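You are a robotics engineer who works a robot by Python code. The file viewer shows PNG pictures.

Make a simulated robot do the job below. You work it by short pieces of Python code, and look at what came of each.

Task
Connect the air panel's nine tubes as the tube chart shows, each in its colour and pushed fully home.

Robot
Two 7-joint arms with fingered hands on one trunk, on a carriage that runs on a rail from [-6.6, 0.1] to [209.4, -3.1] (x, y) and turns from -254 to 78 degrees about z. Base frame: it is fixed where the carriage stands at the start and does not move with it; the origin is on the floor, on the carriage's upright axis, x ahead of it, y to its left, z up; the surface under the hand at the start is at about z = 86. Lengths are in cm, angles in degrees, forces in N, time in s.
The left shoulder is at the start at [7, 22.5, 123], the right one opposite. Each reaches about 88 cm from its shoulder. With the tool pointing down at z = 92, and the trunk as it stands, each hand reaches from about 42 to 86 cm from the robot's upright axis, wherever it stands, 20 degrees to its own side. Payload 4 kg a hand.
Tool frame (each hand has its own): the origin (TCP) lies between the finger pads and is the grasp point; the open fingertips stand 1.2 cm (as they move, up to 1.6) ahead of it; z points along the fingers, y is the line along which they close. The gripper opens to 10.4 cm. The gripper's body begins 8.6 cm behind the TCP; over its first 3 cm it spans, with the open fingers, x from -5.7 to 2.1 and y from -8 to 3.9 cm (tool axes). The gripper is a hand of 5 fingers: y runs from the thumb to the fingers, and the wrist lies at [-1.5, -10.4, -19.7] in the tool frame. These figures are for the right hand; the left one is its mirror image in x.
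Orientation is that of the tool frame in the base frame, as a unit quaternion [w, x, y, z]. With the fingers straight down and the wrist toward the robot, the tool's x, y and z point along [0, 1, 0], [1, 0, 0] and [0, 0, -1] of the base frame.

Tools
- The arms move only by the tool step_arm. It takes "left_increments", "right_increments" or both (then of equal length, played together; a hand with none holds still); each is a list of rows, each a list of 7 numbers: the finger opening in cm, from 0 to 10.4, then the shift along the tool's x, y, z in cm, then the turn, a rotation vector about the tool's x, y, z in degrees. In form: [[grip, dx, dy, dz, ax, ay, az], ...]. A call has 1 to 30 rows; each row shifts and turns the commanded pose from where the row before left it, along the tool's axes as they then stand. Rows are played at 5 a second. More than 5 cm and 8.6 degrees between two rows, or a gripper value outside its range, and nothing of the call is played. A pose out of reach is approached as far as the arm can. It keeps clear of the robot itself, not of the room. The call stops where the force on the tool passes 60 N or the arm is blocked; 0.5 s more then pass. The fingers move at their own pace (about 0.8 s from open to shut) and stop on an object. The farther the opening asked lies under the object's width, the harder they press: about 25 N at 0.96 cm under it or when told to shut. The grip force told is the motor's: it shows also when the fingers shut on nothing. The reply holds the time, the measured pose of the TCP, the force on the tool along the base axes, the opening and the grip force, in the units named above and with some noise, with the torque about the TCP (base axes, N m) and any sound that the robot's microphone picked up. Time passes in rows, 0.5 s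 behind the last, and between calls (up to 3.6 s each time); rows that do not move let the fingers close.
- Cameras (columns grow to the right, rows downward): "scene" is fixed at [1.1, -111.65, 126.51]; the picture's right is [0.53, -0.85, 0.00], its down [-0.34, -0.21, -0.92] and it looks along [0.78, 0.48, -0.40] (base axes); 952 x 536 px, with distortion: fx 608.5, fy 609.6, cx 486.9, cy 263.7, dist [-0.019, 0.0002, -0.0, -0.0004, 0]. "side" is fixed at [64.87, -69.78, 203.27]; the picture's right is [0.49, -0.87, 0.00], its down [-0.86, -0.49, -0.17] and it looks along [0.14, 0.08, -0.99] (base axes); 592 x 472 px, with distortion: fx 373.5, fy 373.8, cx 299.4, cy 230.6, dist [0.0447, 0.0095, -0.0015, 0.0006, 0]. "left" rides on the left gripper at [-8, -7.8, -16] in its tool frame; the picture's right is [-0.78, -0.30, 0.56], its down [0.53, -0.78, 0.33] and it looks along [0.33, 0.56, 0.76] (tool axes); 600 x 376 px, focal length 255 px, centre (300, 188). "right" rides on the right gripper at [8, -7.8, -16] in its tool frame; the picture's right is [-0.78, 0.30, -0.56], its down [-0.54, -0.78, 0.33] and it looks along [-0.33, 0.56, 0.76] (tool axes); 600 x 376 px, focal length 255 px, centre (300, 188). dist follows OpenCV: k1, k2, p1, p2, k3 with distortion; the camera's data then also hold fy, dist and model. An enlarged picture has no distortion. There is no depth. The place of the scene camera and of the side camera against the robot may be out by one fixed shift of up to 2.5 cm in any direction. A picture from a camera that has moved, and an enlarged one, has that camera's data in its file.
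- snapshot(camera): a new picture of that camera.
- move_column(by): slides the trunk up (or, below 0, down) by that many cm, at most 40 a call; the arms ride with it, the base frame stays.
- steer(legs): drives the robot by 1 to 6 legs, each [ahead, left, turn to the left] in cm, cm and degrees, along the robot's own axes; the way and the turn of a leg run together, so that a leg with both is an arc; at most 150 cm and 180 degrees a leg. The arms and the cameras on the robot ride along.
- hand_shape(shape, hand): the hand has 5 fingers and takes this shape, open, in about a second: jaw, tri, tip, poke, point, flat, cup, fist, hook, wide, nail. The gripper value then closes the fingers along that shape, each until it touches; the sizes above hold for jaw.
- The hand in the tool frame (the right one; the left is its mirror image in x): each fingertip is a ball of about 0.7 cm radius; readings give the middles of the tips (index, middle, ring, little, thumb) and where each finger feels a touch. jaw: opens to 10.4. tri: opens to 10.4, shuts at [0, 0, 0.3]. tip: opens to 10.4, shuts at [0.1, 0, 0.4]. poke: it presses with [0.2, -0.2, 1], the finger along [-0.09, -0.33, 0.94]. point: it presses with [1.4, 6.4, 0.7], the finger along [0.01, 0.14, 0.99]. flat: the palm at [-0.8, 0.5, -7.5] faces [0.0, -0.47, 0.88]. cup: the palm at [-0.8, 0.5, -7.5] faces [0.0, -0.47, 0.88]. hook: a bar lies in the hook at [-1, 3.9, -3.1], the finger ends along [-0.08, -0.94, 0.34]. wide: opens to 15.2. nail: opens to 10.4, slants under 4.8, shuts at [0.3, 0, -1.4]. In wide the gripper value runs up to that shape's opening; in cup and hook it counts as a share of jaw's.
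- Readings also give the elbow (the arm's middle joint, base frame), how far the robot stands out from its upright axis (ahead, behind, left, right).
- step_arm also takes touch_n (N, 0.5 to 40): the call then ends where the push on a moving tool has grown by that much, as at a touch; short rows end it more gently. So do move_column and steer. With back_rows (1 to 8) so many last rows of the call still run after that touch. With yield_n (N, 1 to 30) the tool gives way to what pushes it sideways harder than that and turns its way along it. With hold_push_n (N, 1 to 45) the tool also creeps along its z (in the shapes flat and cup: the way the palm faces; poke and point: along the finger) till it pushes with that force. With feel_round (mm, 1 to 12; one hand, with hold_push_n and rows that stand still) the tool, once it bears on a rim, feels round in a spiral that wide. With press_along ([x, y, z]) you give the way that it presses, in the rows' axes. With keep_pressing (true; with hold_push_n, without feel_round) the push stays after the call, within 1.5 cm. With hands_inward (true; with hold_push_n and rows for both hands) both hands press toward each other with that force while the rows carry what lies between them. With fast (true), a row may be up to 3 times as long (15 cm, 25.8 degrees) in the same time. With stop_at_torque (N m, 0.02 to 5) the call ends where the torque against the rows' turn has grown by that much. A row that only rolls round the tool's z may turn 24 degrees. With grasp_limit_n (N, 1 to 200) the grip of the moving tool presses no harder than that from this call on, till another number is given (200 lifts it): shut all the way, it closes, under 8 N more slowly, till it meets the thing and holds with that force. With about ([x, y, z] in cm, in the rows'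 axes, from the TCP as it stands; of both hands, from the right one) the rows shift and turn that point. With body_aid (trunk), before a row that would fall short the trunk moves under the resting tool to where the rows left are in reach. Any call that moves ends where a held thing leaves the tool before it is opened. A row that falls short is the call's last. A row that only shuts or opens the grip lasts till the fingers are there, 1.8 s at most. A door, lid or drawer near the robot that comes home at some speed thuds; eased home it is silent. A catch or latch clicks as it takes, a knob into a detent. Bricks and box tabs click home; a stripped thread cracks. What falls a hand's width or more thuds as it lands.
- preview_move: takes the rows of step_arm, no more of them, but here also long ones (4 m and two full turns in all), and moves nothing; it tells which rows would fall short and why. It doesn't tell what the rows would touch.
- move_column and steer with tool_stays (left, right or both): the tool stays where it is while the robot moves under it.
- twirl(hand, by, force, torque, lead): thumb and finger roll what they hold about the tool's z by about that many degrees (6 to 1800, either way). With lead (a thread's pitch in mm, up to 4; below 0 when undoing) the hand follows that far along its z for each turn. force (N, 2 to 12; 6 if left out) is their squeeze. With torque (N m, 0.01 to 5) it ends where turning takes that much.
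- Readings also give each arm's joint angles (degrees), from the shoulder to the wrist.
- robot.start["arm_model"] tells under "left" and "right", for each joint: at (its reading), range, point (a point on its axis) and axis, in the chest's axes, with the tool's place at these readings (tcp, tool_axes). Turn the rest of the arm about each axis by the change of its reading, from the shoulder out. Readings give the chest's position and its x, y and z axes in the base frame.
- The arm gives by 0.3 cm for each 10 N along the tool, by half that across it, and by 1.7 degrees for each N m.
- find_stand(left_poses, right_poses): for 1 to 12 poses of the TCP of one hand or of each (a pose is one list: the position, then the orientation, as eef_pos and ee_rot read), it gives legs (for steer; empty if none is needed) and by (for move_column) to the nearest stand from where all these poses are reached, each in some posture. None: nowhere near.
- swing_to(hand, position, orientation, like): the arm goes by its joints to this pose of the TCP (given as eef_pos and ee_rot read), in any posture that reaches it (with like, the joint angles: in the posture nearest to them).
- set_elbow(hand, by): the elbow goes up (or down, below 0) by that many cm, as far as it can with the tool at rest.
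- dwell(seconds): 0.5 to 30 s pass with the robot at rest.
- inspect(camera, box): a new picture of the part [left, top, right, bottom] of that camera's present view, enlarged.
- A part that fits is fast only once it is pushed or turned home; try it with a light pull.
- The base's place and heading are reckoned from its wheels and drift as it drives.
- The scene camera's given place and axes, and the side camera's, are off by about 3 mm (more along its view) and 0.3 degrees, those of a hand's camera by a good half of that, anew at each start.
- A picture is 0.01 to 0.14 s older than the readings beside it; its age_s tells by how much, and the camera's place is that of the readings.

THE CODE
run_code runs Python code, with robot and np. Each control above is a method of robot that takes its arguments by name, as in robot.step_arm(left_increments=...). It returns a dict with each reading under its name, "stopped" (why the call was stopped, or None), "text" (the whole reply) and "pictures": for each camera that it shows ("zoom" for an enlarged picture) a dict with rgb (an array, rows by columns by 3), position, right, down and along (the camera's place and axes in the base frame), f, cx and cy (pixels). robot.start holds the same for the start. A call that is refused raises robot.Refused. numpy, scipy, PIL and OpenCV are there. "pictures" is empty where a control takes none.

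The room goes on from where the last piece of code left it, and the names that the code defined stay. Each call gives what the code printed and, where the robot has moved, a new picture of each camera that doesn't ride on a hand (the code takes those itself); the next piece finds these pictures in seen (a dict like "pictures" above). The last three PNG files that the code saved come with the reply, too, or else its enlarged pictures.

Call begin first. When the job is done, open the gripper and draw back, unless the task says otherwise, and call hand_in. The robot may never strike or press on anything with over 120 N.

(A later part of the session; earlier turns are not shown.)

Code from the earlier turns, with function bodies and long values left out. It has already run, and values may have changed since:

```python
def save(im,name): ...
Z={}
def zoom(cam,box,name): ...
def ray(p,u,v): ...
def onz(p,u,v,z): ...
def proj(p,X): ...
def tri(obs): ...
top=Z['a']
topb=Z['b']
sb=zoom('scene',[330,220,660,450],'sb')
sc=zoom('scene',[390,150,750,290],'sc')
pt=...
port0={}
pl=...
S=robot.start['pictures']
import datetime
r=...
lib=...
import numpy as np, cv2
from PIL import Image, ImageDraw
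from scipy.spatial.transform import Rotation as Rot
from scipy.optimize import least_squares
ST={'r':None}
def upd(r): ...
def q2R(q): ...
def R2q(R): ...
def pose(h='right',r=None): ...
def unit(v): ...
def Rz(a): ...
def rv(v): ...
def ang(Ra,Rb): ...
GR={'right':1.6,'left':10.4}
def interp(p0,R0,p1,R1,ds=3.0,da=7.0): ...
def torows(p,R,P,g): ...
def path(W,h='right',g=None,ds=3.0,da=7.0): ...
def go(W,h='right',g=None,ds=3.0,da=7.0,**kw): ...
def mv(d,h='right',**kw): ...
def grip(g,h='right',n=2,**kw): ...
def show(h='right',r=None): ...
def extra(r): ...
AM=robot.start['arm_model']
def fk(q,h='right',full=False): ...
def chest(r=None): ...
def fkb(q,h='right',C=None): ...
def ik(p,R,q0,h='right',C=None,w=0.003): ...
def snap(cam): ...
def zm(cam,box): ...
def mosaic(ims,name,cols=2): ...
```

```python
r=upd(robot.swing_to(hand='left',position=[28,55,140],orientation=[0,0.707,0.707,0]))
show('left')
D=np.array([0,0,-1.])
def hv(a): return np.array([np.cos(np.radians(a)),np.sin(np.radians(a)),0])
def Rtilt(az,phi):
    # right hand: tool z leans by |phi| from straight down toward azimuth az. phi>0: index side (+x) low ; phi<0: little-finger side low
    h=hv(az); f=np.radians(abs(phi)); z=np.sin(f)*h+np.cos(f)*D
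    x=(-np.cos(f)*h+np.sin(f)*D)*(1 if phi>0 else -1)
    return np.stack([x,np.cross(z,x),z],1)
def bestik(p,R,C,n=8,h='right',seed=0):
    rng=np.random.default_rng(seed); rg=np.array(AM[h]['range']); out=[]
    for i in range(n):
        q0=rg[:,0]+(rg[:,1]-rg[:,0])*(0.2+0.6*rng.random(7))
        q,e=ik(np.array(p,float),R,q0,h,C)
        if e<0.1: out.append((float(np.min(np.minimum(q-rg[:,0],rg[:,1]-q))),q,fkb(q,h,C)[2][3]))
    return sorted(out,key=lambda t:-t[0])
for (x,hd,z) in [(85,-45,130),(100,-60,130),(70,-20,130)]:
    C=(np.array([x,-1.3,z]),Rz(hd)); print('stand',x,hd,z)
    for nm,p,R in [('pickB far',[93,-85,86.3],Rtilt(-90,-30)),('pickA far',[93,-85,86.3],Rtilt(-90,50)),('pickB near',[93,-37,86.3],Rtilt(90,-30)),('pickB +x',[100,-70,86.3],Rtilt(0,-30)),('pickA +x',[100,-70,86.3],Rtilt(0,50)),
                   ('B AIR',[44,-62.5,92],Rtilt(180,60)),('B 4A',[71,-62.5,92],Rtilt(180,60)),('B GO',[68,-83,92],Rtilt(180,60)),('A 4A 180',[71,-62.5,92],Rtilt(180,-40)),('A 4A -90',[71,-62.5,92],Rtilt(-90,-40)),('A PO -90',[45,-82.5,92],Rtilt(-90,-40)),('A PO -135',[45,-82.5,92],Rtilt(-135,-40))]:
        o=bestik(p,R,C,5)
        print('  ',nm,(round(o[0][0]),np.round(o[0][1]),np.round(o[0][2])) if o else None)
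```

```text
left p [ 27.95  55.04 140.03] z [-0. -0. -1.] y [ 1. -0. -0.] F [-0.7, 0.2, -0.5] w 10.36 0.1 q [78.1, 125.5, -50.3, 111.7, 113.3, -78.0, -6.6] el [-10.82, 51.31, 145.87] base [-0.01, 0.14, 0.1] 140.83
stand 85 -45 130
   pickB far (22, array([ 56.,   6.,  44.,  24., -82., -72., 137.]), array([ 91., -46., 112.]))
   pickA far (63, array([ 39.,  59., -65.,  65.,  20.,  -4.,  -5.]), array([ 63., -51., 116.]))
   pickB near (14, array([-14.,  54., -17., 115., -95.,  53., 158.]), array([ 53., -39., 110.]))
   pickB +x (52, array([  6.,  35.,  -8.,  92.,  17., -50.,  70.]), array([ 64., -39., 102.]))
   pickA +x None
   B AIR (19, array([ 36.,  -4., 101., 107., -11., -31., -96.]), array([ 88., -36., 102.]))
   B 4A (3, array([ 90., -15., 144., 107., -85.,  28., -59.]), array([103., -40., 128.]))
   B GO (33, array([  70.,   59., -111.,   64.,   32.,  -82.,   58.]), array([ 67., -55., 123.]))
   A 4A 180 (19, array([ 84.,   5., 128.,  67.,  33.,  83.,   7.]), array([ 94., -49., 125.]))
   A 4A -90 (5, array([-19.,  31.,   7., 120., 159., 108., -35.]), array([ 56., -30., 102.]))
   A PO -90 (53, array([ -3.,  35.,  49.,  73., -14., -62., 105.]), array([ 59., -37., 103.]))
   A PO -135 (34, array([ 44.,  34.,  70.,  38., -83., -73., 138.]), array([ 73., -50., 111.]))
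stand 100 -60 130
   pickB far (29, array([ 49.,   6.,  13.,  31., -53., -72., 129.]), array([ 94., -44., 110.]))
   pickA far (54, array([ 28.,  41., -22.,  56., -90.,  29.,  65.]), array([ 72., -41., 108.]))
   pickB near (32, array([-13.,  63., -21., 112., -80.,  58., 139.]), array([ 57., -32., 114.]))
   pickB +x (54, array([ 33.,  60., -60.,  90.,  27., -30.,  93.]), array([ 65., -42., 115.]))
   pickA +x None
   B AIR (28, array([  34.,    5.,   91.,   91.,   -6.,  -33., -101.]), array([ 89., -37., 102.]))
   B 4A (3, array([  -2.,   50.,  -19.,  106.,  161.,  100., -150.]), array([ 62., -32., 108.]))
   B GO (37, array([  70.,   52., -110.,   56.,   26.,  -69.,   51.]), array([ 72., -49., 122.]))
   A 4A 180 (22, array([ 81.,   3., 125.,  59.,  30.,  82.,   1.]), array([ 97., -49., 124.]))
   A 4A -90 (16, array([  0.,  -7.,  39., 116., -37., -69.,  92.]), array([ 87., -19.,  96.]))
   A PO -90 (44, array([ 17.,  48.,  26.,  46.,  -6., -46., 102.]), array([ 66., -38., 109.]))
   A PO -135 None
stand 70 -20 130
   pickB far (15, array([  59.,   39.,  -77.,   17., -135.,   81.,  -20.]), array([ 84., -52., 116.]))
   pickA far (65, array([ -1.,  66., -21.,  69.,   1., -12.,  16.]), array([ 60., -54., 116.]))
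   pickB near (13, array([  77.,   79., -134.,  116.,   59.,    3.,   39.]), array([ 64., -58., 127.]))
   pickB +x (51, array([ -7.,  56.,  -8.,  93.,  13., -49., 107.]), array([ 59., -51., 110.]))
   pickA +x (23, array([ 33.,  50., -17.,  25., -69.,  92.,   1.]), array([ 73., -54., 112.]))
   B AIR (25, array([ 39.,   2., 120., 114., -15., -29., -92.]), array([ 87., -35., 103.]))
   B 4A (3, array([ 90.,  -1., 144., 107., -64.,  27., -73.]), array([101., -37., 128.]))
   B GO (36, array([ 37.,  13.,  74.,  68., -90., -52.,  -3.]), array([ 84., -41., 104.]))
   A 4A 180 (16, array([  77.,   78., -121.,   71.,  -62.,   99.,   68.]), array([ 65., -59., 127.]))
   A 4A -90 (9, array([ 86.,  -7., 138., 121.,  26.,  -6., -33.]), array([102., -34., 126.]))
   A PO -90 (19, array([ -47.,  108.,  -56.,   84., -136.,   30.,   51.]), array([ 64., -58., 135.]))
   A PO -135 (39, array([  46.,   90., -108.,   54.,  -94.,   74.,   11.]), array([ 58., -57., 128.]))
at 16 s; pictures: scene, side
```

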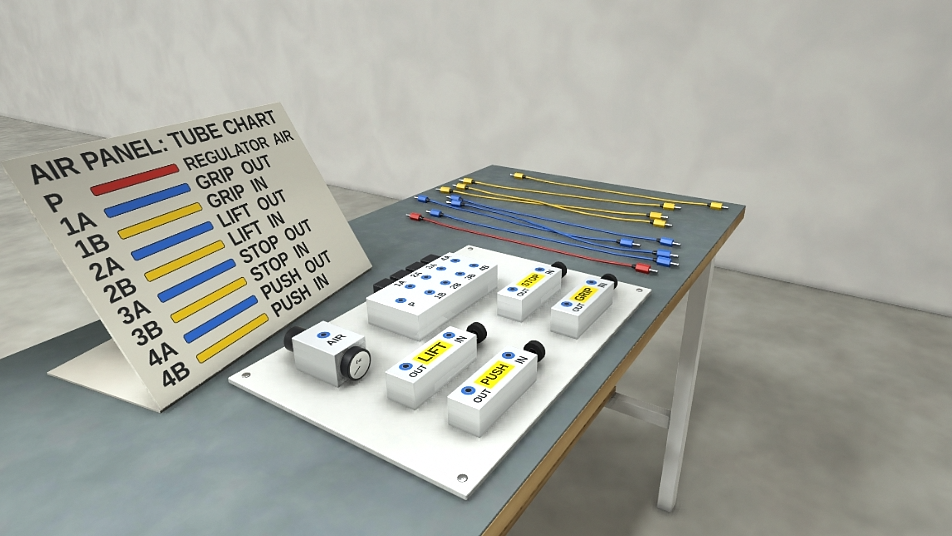

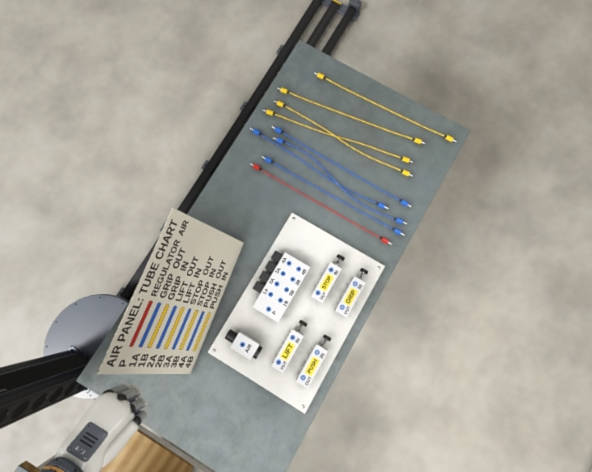

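```python
r=upd(robot.steer(legs=[[110,-1.7,0],[0,0,-60]])); show(); show('left'); extra(r); print(r['stands out'])
```

```text
right p [ 82.76 -57.74 134.34] z [ 0.  0. -1.] y [ 0.51 -0.86  0.  ] F [0.6, -0.6, 0.1] w 1.49 0.2 q [-16.3, 66.0, 66.2, 117.1, 81.9, -105.4, 5.0] el [65.38, -32.92, 129.0] base [110.12, -1.32, -59.5] 140.91
left p [171.87   2.02 139.89] z [-0.  0. -1.] y [ 0.51 -0.86 -0.  ] F [-0.7, -0.4, 0.3] w 10.36 0.0 q [78.0, 125.3, -50.2, 111.7, 113.3, -78.1, -6.5] el [148.77, 33.84, 146.13] base [110.12, -1.32, -59.5] 140.91

[73.6, 82.8, 110.1, 125.3]
at 24 s; pictures: scene, side
```

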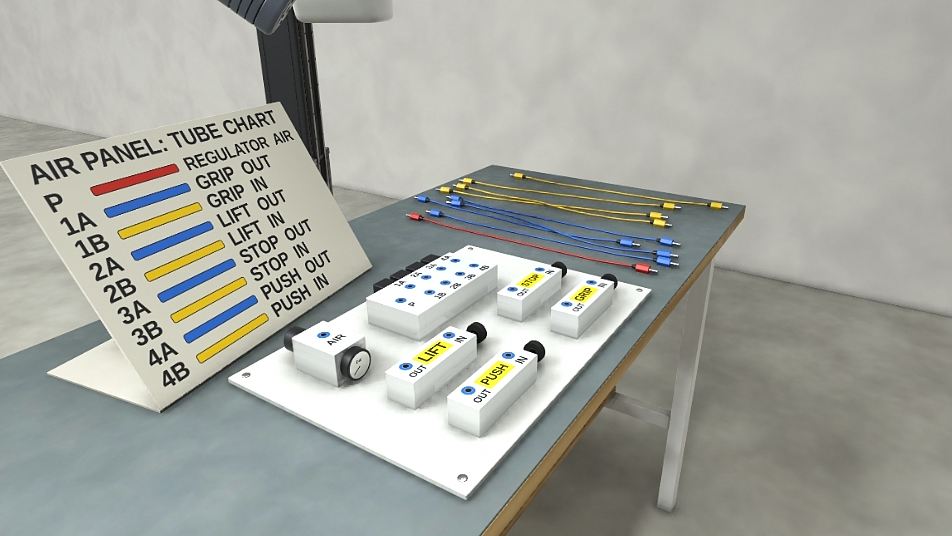

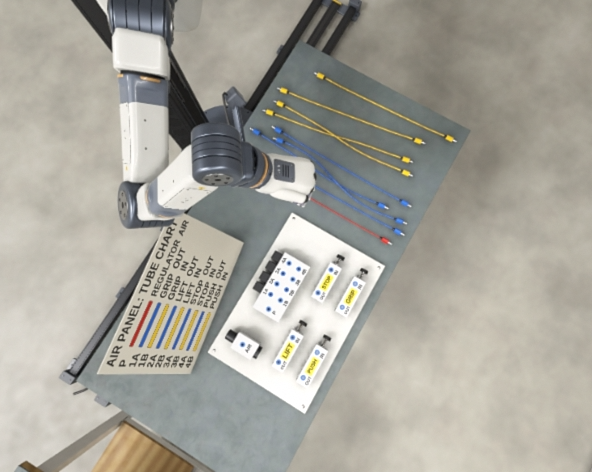

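```python
def Rdown(yaz):
    y=hv(yaz); return np.stack([np.cross(y,D),y,D],1)
rows,P=path([([82,-66,112],Rdown(-150))])
pv=robot.preview_move(right_increments=rows); print(pv['text']); print(pv.keys())
q=ST['r']['right_joint angles']
for p,R in P[::2]+[P[-1]]:
    q,e=ik(p,R,q); print(np.round(q),round(e,2),fkb(q)[2][3])
```

```text
every row is in reach
right fingertips at the last pose, as now bent (base frame): [[80.8, -66.8, 111.7], [82.0, -65.1, 116.8], [81.4, -63.5, 117.6], [81.0, -62.5, 118.3], [83.5, -65.3, 111.8]]
dict_keys(['stopped', 'text', 'every row is in reach', 'right fingertips at the last pose, as now bent (base frame)', 'pictures'])
[ -18.   64.   65.  120.   76. -104.   10.] 0.0 [ 65.66 -32.07 127.92]
[ -20.   61.   60.  123.   65. -101.   22.] 0.0 [ 65.77 -30.93 126.64]
[ -22.   60.   53.  125.   54. -100.   36.] 0.0 [ 65.82 -30.39 126.12]
[ -22.   61.   44.  125.   44. -100.   51.] 0.0 [ 65.88 -30.72 126.25]
[ -19.   63.   33.  122.   36. -102.   67.] 0.0 [ 66.23 -32.03 126.68]
[ -10.   63.   19.  116.   30. -106.   81.] 0.0 [ 67.59 -33.98 125.99]
[   1.   59.    7.  109.   23. -111.   90.] 0.0 [ 70.29 -35.8  123.53]
[   1.   59.    7.  109.   23. -111.   90.] 0.0 [ 70.29 -35.8  123.53]
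at 24 s; pictures: scene, side
```

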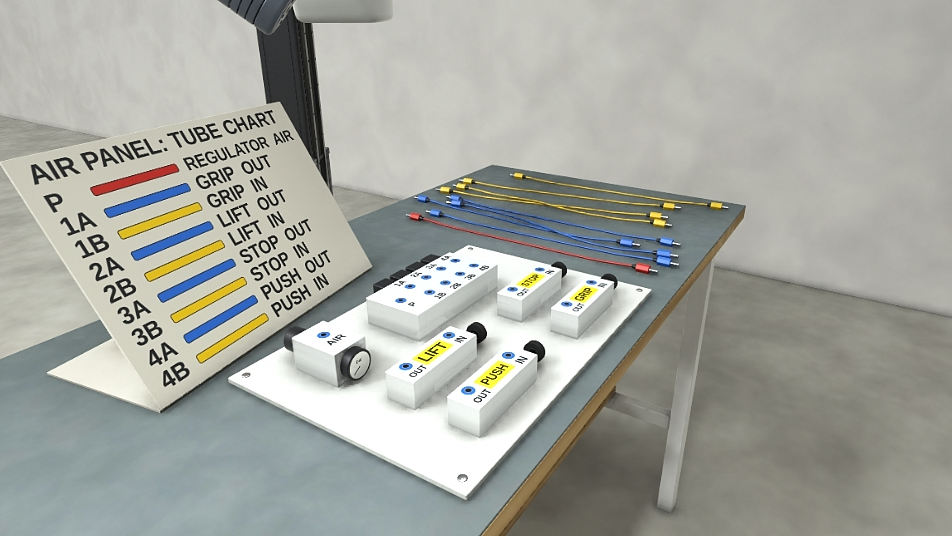

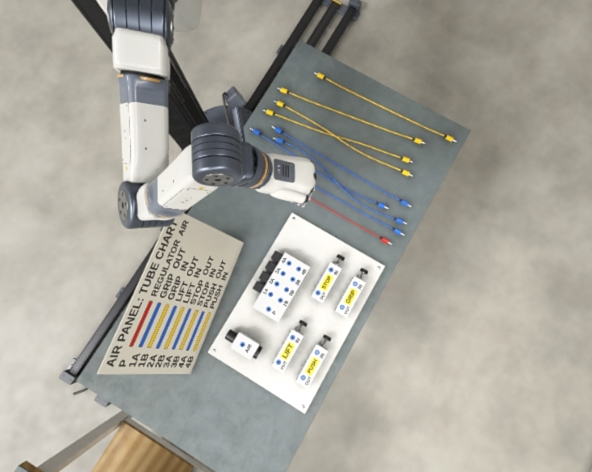

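```python
def drive(x=None,hd=None,**kw):
    bx,by,bh=ST['r']['robot x, y, heading']; legs=[]
    if x is not None and abs(x-bx)>0.3:
        d=Rz(-bh)@(np.array([1,-3.2/216,0])*(x-bx)); legs.append([float(d[0]),float(d[1]),0])
    if hd is not None and abs(hd-bh)>0.3: legs.append([0,0,float(hd-bh)])
    return upd(robot.steer(legs=legs,**kw)) if legs else ST['r']
drive(122)
T=np.array([88,-72,109.]); y=unit(S['scene']['position']-T); x=unit(np.cross(y,D)); R=np.stack([x,y,np.cross(x,y)],1)
r=go([(T,R)]); show()
def zat(cam,X,half,asp=None):
    p=S[cam]; u,v=proj(p,X)[0]; d=(np.array(X)-p['position'])@p['along']; s=half*p['f']/d; H,W=p['rgb'].shape[:2]
    return zm(cam,[max(0,u-s*W/H),max(0,v-s),min(W,u+s*W/H),min(H,v+s)])
p,R=pose(); a=zat('scene',p-R[:,2]*4,7); b=zat('scene',p-R[:,2]*10,14)
def mark(pic,pts,col=(255,0,0),rad=3):
    im=Image.fromarray(pic['rgb'].copy()); d=ImageDraw.Draw(im)
    for u,v in proj(pic,pts): d.ellipse([u-rad,v-rad,u+rad,v+rad],outline=col)
    q=dict(pic); q['rgb']=np.array(im); return q
tips=p+np.array(r['right_fingertips'])@R.T
mosaic([mark(a,tips),mark(b,np.vstack([tips,p+R@np.array([8,-7.8,-16])]))],'a',1)
```

```text
right p [ 87.91 -71.96 108.93] z [-0.16 -0.07 -0.98] y [-0.9  -0.41  0.18] F [-1.0, -0.5, 0.6] w 1.49 0.1 q [7.3, 58.1, -1.3, 93.0, 10.6, -102.2, 90.5] el [83.67, -37.61, 123.17] base [122.42, -1.61, -59.8] 140.67
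at 29 s; pictures: scene, side, a.png
```

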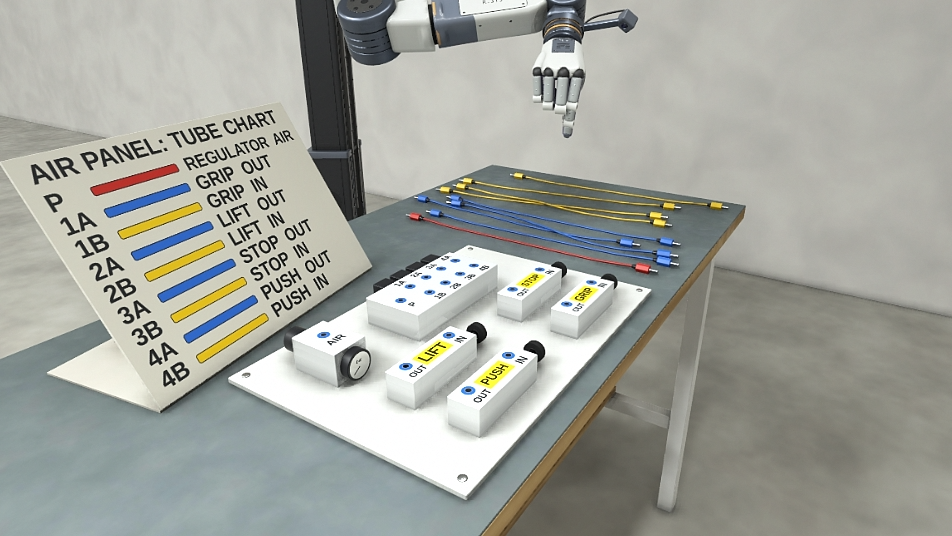

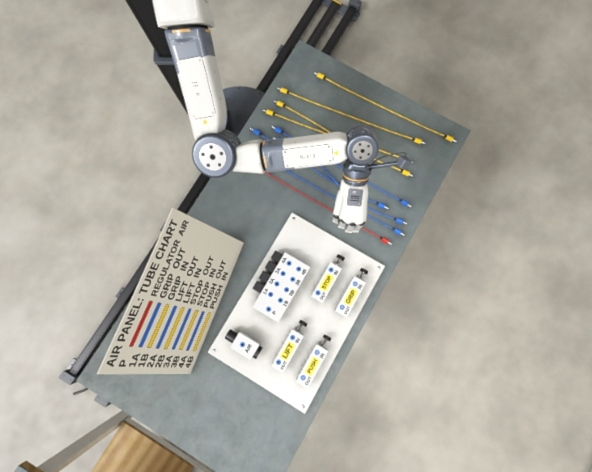

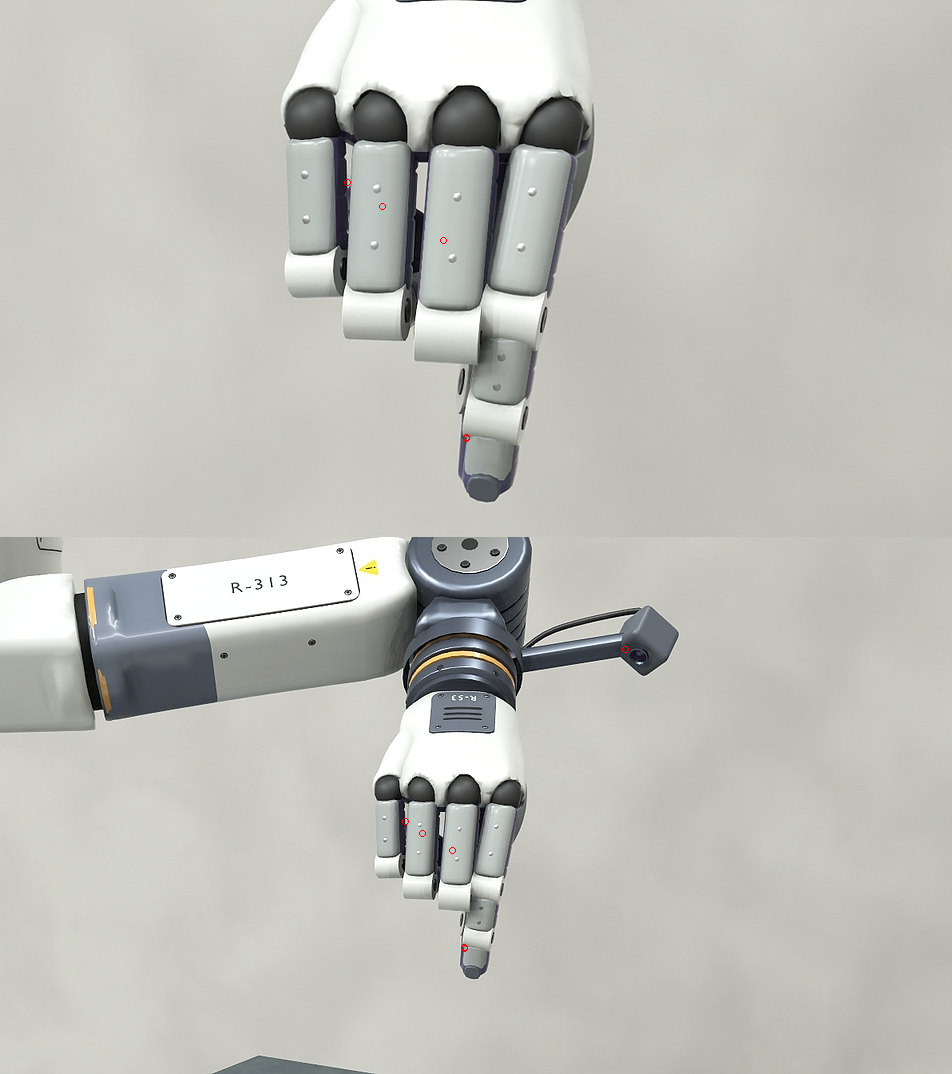

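```python
OFF=np.array([-0.2,0.45,1.0])   # base = fixed-camera coords + OFF (first guess)
CH=np.array([[29.0,-52.6,85.5],[70.5,-46.35,85.5],[67.7,-32.0,111.9],[26.2,-38.3,111.9]])
def dchart(X):
    X=np.array(X)-OFF; o=CH[0]; u=CH[1]-o; v=CH[3]-o
    s=np.clip((X-o)@u/(u@u),0,1); t=np.clip((X-o)@v/(v@v),0,1); return np.linalg.norm(X-o-s*u-t*v)
def clear(q,C=None):
    P,T,pts=fkb(q,'right',C); sh,el,wr=pts[1],pts[3],pts[5]; cam=P+T@np.array([9,-8.3,-17])
    d=[dchart(a+(b-a)*t)-rad for a,b,rad in [(sh,el,6),(el,wr,5.5),(wr,P-T[:,2]*7,5),(cam,cam,2.5)] for t in np.linspace(0,1,8)]
    return min(d)
def check(W,verbose=True):
    rows,P=path(W); q=ST['r']['right_joint angles']; m=99; emax=0; ez=999; mj=999; rg=np.array(AM['right']['range'])
    for p,R in P:
        q,e=ik(p,R,q); m=min(m,clear(q)); emax=max(emax,e); ez=min(ez,fkb(q)[2][3][2]); mj=min(mj,np.min(np.minimum(q-rg[:,0],rg[:,1]-q)))
    t=robot.preview_move(right_increments=rows[:30])['text'].split('\nright fingertips')[0]
    if verbose: print('n',len(rows),'chart',round(m,1),'ikerr',round(emax,2),'elbow z',round(ez),'jmargin',round(mj),'q',np.round(q),'|',t)
    return m,emax,t
upd(robot.move_column(by=-10))
W=[(np.array([92.8,-85.2,86])+OFF+[0,0,8],Rtilt(-90,-40))]
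check(W); r=go(W,g=3.2); show()
def hz(X,half,cam='right'):
    p=snap(cam); u,v=proj(p,X)[0]; d=(np.array(X)-p['position'])@p['along']; s=half*p['f']/d; H,W=p['rgb'].shape[:2]
    return zm(cam,[max(0,u-s*W/H),max(0,v-s),min(W,u+s*W/H),min(H,v+s)])
X=np.array([92.8,-85.2,86])+OFF
h0=snap('right'); h1=hz(X,3.5); mosaic([mark(h0,[X]),mark(h1,[X])],'a')
```

```text
n 7 chart 11.6 ikerr 0.0 elbow z 108 jmargin 16 q [ 22.  41.  -3.  70. -11. -77. 128.] | every row is in reach
right p [ 92.6  -84.75  94.92] z [ 0.   -0.64 -0.77] y [-1. -0. -0.] F [-0.1, -0.7, -0.5] w 3.1 0.0 q [21.9, 40.5, -2.4, 70.8, -10.9, -77.1, 127.0] el [93.24, -40.23, 107.63] base [122.42, -1.61, -59.8] 130.87
at 33 s; pictures: scene, side, a.png
```

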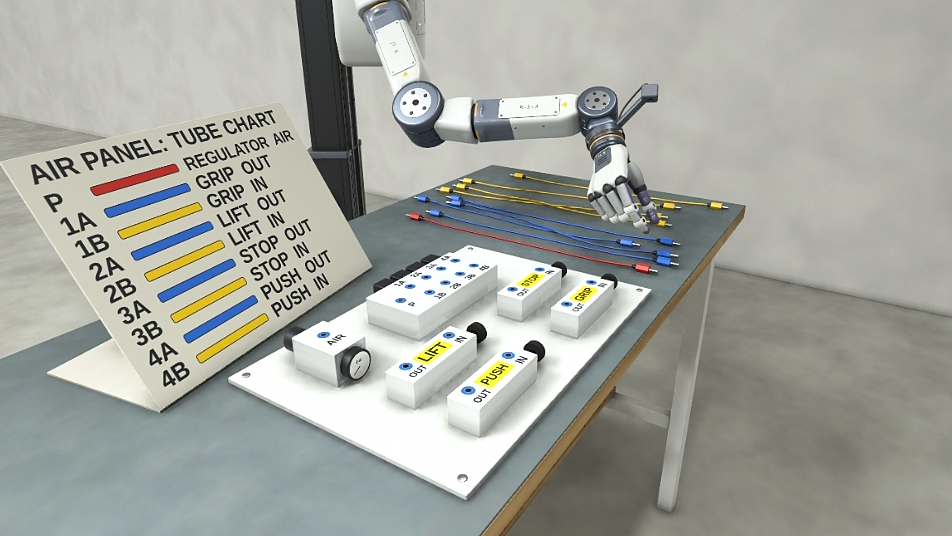

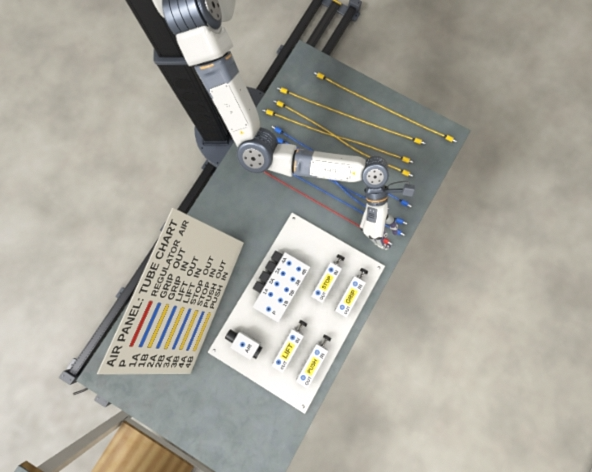

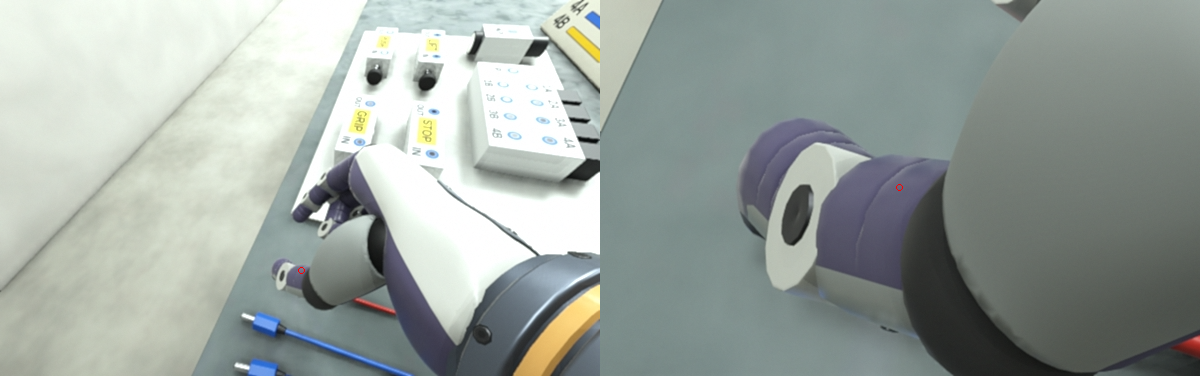

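```python
X=np.array([92.8,-85.2,86])+OFF; Rp=Rtilt(-90,-40)
go([(X-Rp[:,2]*7,Rp)]); v1=hz(X,3)
go([(X-Rp[:,2]*7+[8,3,0],Rp)]); v2=hz(X,3)
Xc=X-OFF; v3=zat('scene',Xc,2.5); v4=zat('side',Xc,3)
def up(p,k):
    q=dict(p); q['rgb']=cv2.resize(p['rgb'],None,fx=k,fy=k,interpolation=cv2.INTER_CUBIC); q['f']=p['f']*k; q['cx']=(p['cx']+.5)*k-.5; q['cy']=(p['cy']+.5)*k-.5
    if 'fy' in q: q['fy']=p['fy']*k
    return q
mosaic([v1,v2,v4,v3],'a'); print(v1['f'],v2['f'],v3['f'],v4['f'])
```

```text
1526.6 1870.3 9341.6 5967.5
at 35 s; pictures: scene, side, a.png
```

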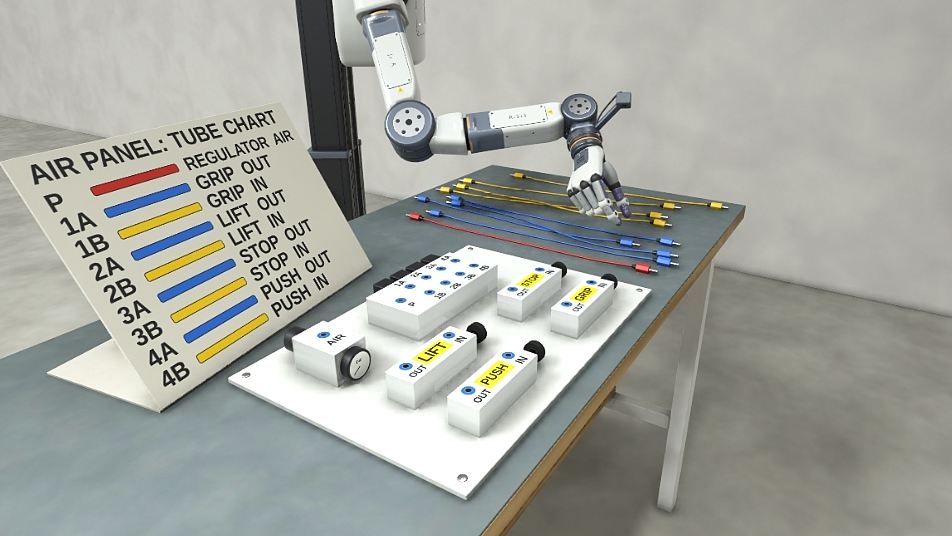

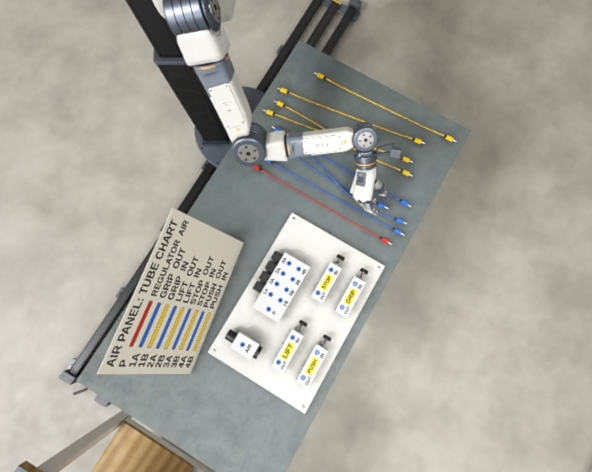

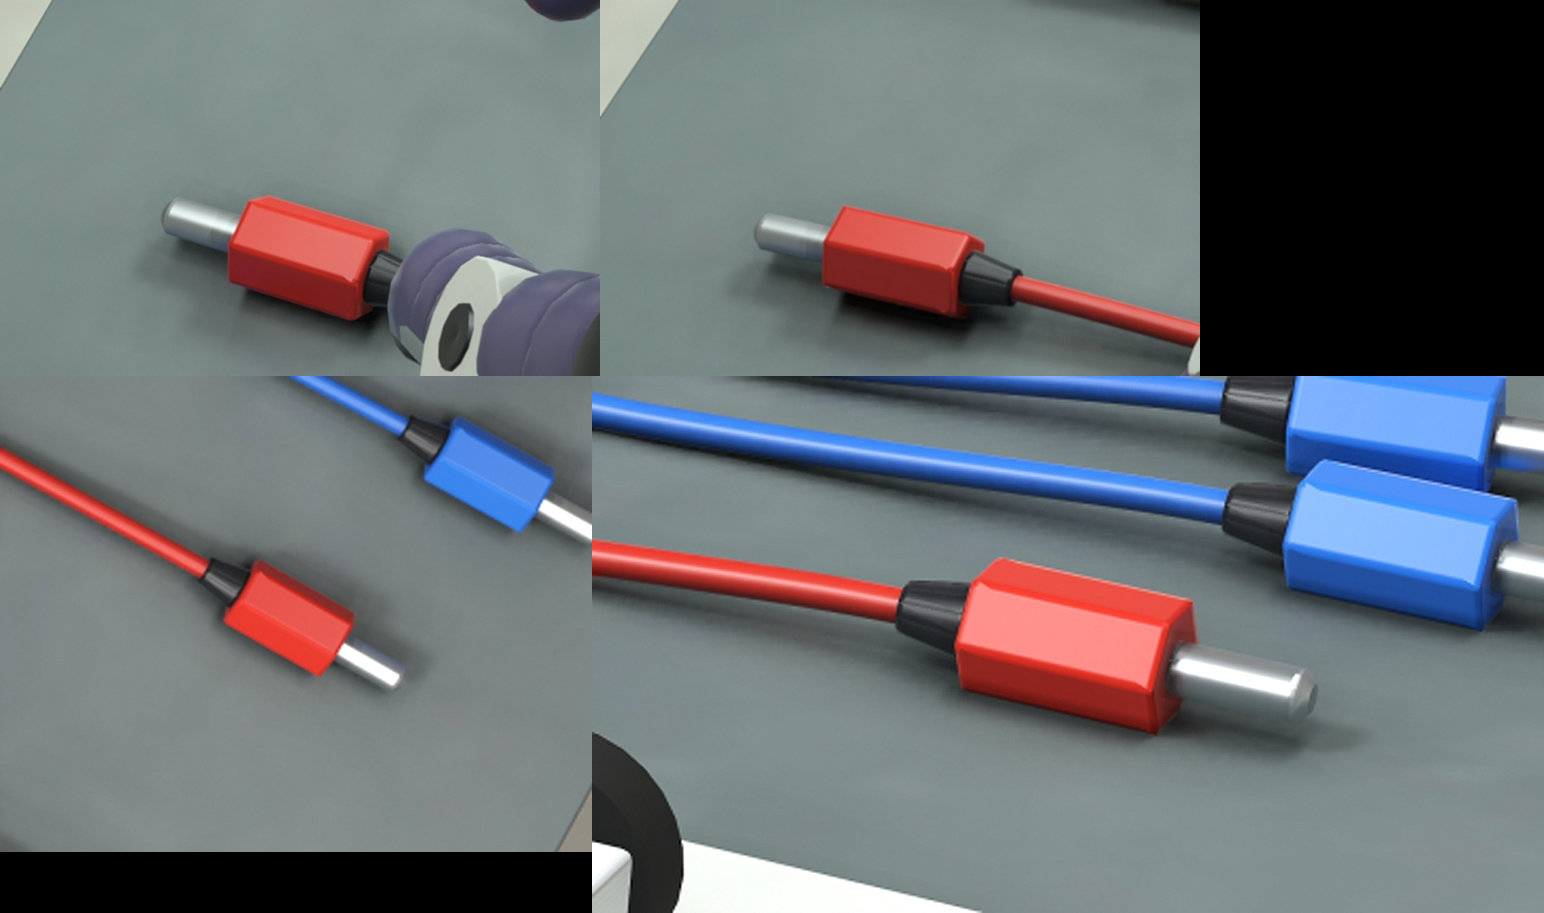

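```python
lib2=r'''
def cmask(rgb,col):
    hsv=cv2.cvtColor(rgb,cv2.COLOR_RGB2HSV); H,Sx,V=[hsv[...,i].astype(int) for i in range(3)]
    if col=='r': m=((H<8)|(H>172))&(Sx>85)&(V>45)
    if col=='b': m=(H>100)&(H<116)&(Sx>105)&(V>70)
    if col=='y': m=(H>17)&(H<34)&(Sx>95)&(V>70)
    return m.astype(np.uint8)
def blob(pic,X,col,k=0.22):
    d=(np.array(X)-pic['position'])@pic['along']; s=pic['f']/d
    m=cmask(pic['rgb'],col); m=cv2.morphologyEx(m,cv2.MORPH_CLOSE,np.ones((3,3),np.uint8))
    n=max(3,int(2*k*s)|1); mo=cv2.morphologyEx(m,cv2.MORPH_OPEN,cv2.getStructuringElement(cv2.MORPH_ELLIPSE,(n+2,n+2)))
    N,lab,st,cen=cv2.connectedComponentsWithStats(mo); u=proj(pic,X)[0]
    c=[(np.linalg.norm(cen[i]-u),i) for i in range(1,N) if st[i,4]>0.8*s*s]
    if not c: return None
    i=min(c)[1]; n2=max(3,int(0.3*s)|1)
    mm=cv2.dilate((lab==i).astype(np.uint8),cv2.getStructuringElement(cv2.MORPH_ELLIPSE,(n2,n2)))&m
    ys,xs=np.nonzero(mm); return cv2.convexHull(np.stack([xs,ys],1).astype(np.float32))[:,0].astype(float),s
PL={'L':2.2,'R':0.87,'pin':1.5}
def frame(a,roll=0,ref=None):
    a=unit(a); ref=np.array([0,0,1.]) if ref is None else ref
    e1=unit(np.cross(ref,a)); e2=np.cross(a,e1); c,s=np.cos(np.radians(roll)),np.sin(np.radians(roll))
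    return c*e1+s*e2,-s*e1+c*e2
def hexv(c,a,roll=0,ref=None,L=None,Rr=None):
    L=L or PL['L']; Rr=Rr or PL['R']; a=unit(a); e1,e2=frame(a,roll,ref)
    return np.array([c+a*s*L/2+Rr*(np.cos(t)*e1+np.sin(t)*e2) for s in(-1,1) for t in np.radians(np.arange(6)*60)])
DIRS=np.stack([np.cos(np.radians(np.arange(0,360,7.5))),np.sin(np.radians(np.arange(0,360,7.5)))])
def adir(az,el=0): return hv(az)*np.cos(np.radians(el))+np.array([0,0,np.sin(np.radians(el))])
def fitplug(pics,X,az,col,z=None,size=False,tilt=False):
    B=[blob(p,X,col) for p in pics]; use=[(p,b) for p,b in zip(pics,B) if b is not None]
    sup=[((b[0]@DIRS).max(0)+0.5,b[1]) for p,b in use]
    def f(x):
        V=hexv(x[:3],adir(x[3],x[6]),x[7],L=x[4],Rr=x[5])
        e=[((proj(p,V)@DIRS).max(0)-s)/k for (p,b),(s,k) in zip(use,sup)]
        ws=0.01 if size else 30; wt=0.002 if tilt else 1
        return np.r_[np.concatenate(e),0 if z is None else 5*(x[2]-z),ws*(x[4]-PL['L']),ws*(x[5]-PL['R']),wt*x[6],wt*x[7]]
    x0=np.r_[X,az,PL['L'],PL['R'],0,0]; s=least_squares(f,x0); s=least_squares(f,s.x,loss='soft_l1',f_scale=0.03)
    return s.x,float(np.sqrt(np.mean(s.fun[:-5]**2)))
def drawplug(pic,c,a,roll=0,ref=None,col=(0,255,0)):
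    im=pic['rgb'].copy(); a=unit(a); uv=proj(pic,hexv(c,a,roll,ref)).astype(np.float32)
    cv2.polylines(im,[np.round(cv2.convexHull(uv)).astype(np.int32)],True,col,1)
    e1,e2=frame(a,0,ref); t=np.radians(np.arange(0,360,20))
    P=np.array([c+a*s+0.3*(np.cos(u)*e1+np.sin(u)*e2) for s in(PL['L']/2,PL['L']/2+PL['pin']) for u in t])
    cv2.polylines(im,[np.round(cv2.convexHull(proj(pic,P).astype(np.float32))).astype(np.int32)],True,col,1)
    q=dict(pic); q['rgb']=im; return q
'''
open('lib2.py','w').write(lib2); exec(lib2)
xs,e=fitplug([v3,v4],Xc,-90,'r',size=True); print('fixed',xs,e)
xh,e=fitplug([v1,v2],X,-90,'r',size=True); print('hand',xh,e)
PL['L'],PL['R']=xs[4],xs[5]
print('pin tip',tri([(v3,1311-592,695-376),(v4,397,684-376)]),tri([(v1,165,214),(v2,757-600,230)]))
print('boot end',tri([(v3,900-592,604-376),(v4,205,570-376)]))
mosaic([drawplug(v1,xh[:3],adir(xh[3])),drawplug(v2,xh[:3],adir(xh[3])),drawplug(v4,xs[:3],adir(xs[3])),drawplug(v3,xs[:3],adir(xs[3]))],'a')
```

```text
fixed [ 92.7  -85.22  86.01 -90.16   2.16   0.75   0.     0.  ] 0.08174395937848347
hand [ 93.33 -84.57  86.04 -90.97   2.16   0.76  -0.    -0.  ] 0.044899785279310905
pin tip (array([ 92.59, -87.73,  86.06]), [0.17030600360006823, 0.17030600360005355]) (array([ 93.3 , -87.18,  86.03]), [0.042914574173833694, 0.04291457417387798])
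boot end (array([ 92.71, -83.28,  86.06]), [0.07561713489566084, 0.07561713489567781])
at 35 s; pictures: a.png
```

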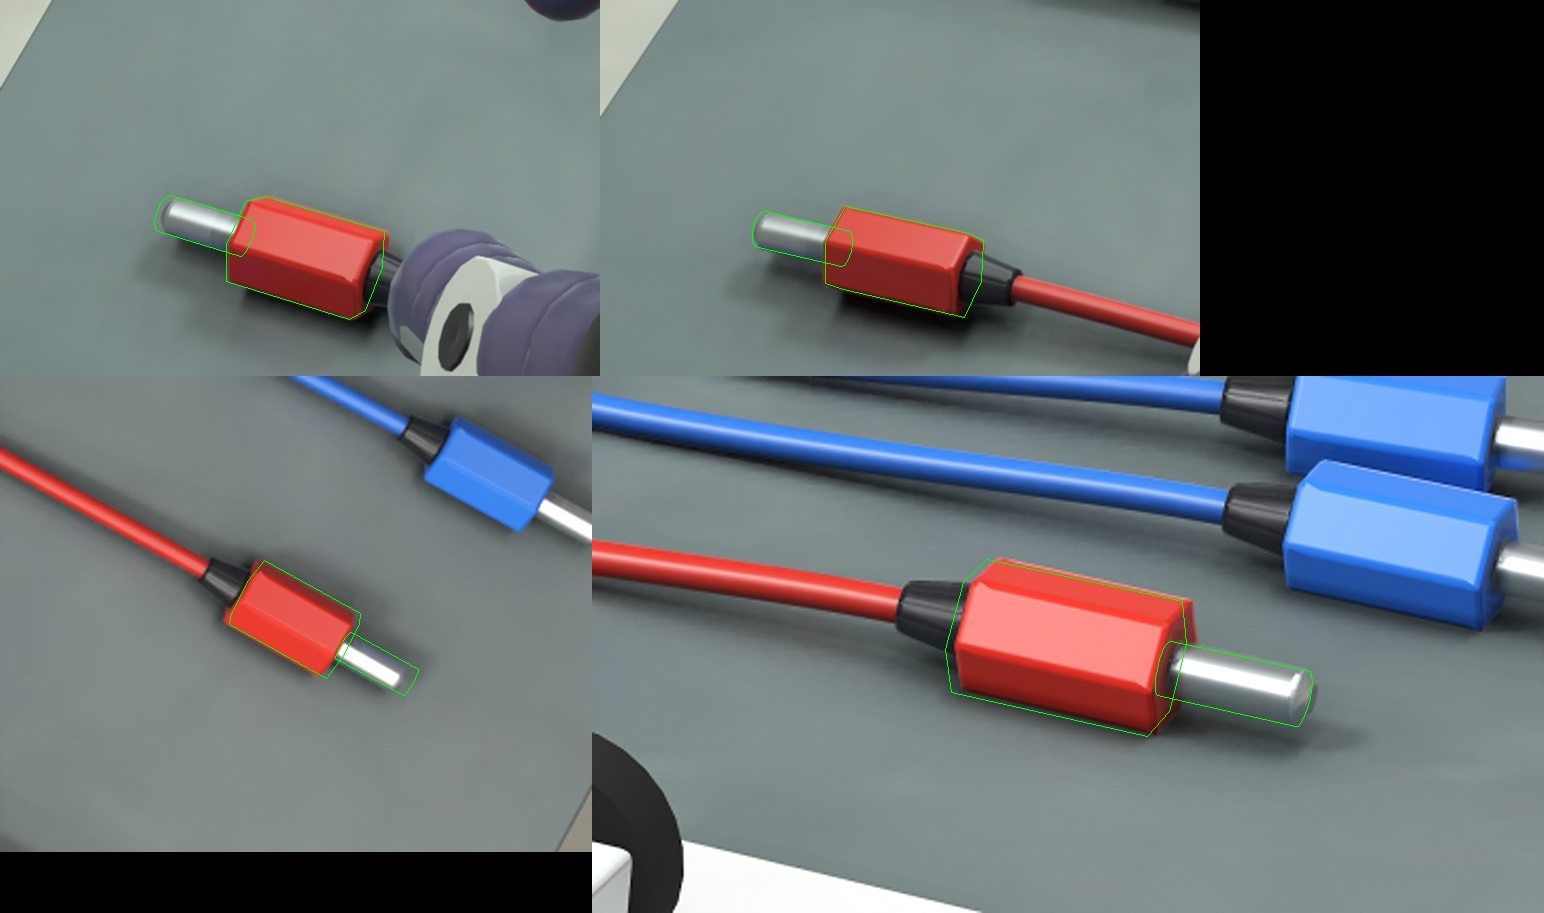

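```python
PL.update(L=2.18,R=0.755,pin=1.45)
go([(np.array([90.3,-86,89.5]),Rp)],g=1.0)
r=mv([0,0,-4.5],ds=0.25,touch_n=1.5); show(); extra(r); print(r['right_fingertips'])
r=upd(robot.dwell(seconds=0.6)); show()
p,R=pose(); tips=p+np.array(r['right_fingertips'])@R.T; print(tips)
a=zat('scene',p+[0,2,1],4); b=hz(p,3)
mosaic([mark(a,tips),mark(b,tips)],'a')
```

```text
STOPPED: stopped in row 11 (right hand): the force on the tool changed by as much as was asked; the commanded pose now lies on the row's line, as far along as the tool got
right p [ 90.35 -85.58  87.16] z [ 0.   -0.64 -0.76] y [-1.  0. -0.] F [0.6, -1.3, 0.5] w 0.98 0.0 q [24.2, 37.5, -4.3, 54.3, -15.0, -63.6, 132.4] el [95.31, -40.9, 107.03] base [122.42, -1.61, -59.8] 130.83
right_touch: [-, -, -, -, [-0.55, -1.5, 1.16]]
stopped in row 11 (right hand): the force on the tool changed by as much as was asked; the commanded pose now lies on the row's line, as far along as the tool got
[[0.1, 1.19, 0.48], [-0.87, -0.43, -4.71], [-2.51, -0.71, -5.56], [-3.75, -0.79, -6.19], [0.01, -1.3, 0.33]]
right p [ 90.34 -85.57  87.18] z [-0.   -0.64 -0.77] y [-1.  0. -0.] F [0.07, 0.07, 0.73] w 0.98 0.0 q [24.2, 37.5, -4.3, 54.3, -15.1, -63.6, 132.4] el [95.31, -40.9, 107.03] base [122.42, -1.61, -59.8] 130.83
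[[ 89.15 -85.95  86.88]
 [ 90.78 -81.87  90.23]
 [ 91.06 -80.07  89.82]
 [ 91.15 -78.72  89.51]
 [ 91.64 -85.79  86.94]]
at 40 s; pictures: scene, side, a.png
```

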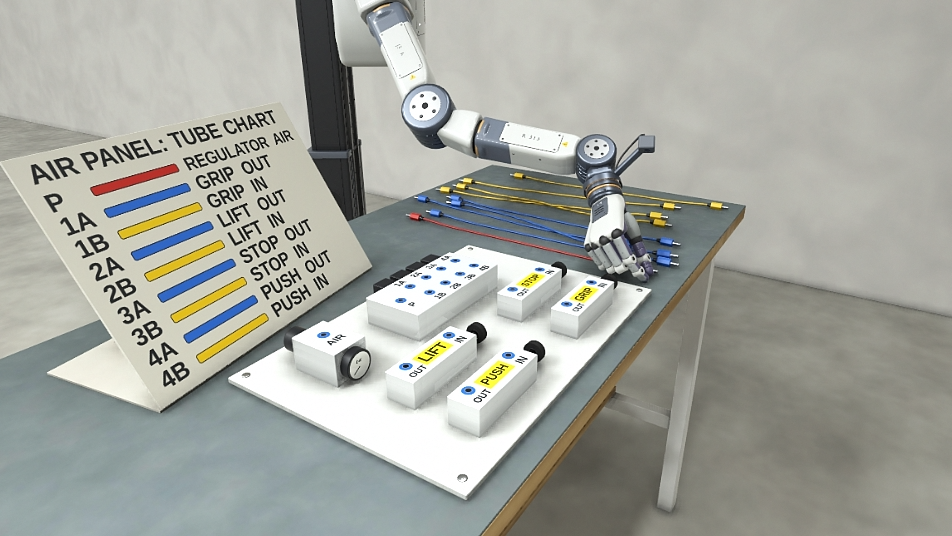

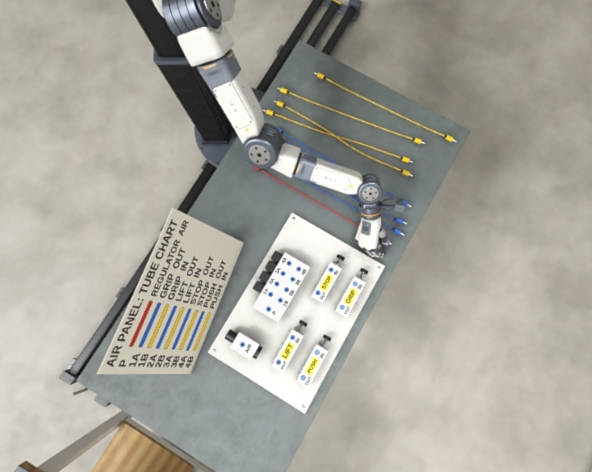

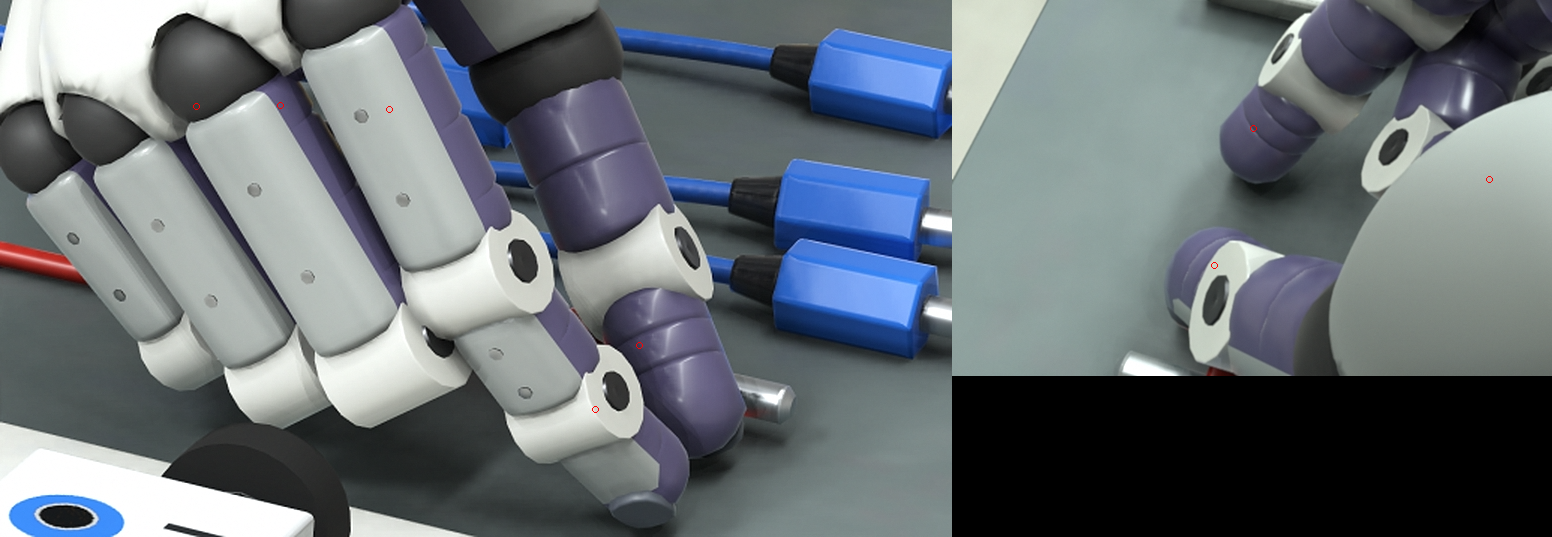

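```python
ZT=85.95; OFF=np.array([0.5,0.6,0.6])
mv([0,0,10],g=1.3)
for az in (-150,180):
    check([([80,-72,105],Rtilt(az,50)),([66,-65,98],None)])
    check([([80,-72,105],Rtilt(az,50)),([57,-63.5,93],None)])
```

```text
n 26 chart 1.4 ikerr 0.0 elbow z 109 jmargin 3 q [-63.  51.  52.  93.  30. -23. -15.] | every row is in reach
n 30 chart -2.5 ikerr 0.04 elbow z 109 jmargin 3 q [-63.  55.  44.  71.  82.  -4. -63.] | every row is in reach
n 24 chart 9.7 ikerr 0.0 elbow z 109 jmargin 33 q [ -6. 107. -56.  94.  15. -47.  82.] | every row is in reach
n 28 chart 9.7 ikerr 0.0 elbow z 109 jmargin 33 q [ -9.  99. -63.  76.   2. -35.  95.] | every row is in reach
at 41 s; pictures: scene, side
```

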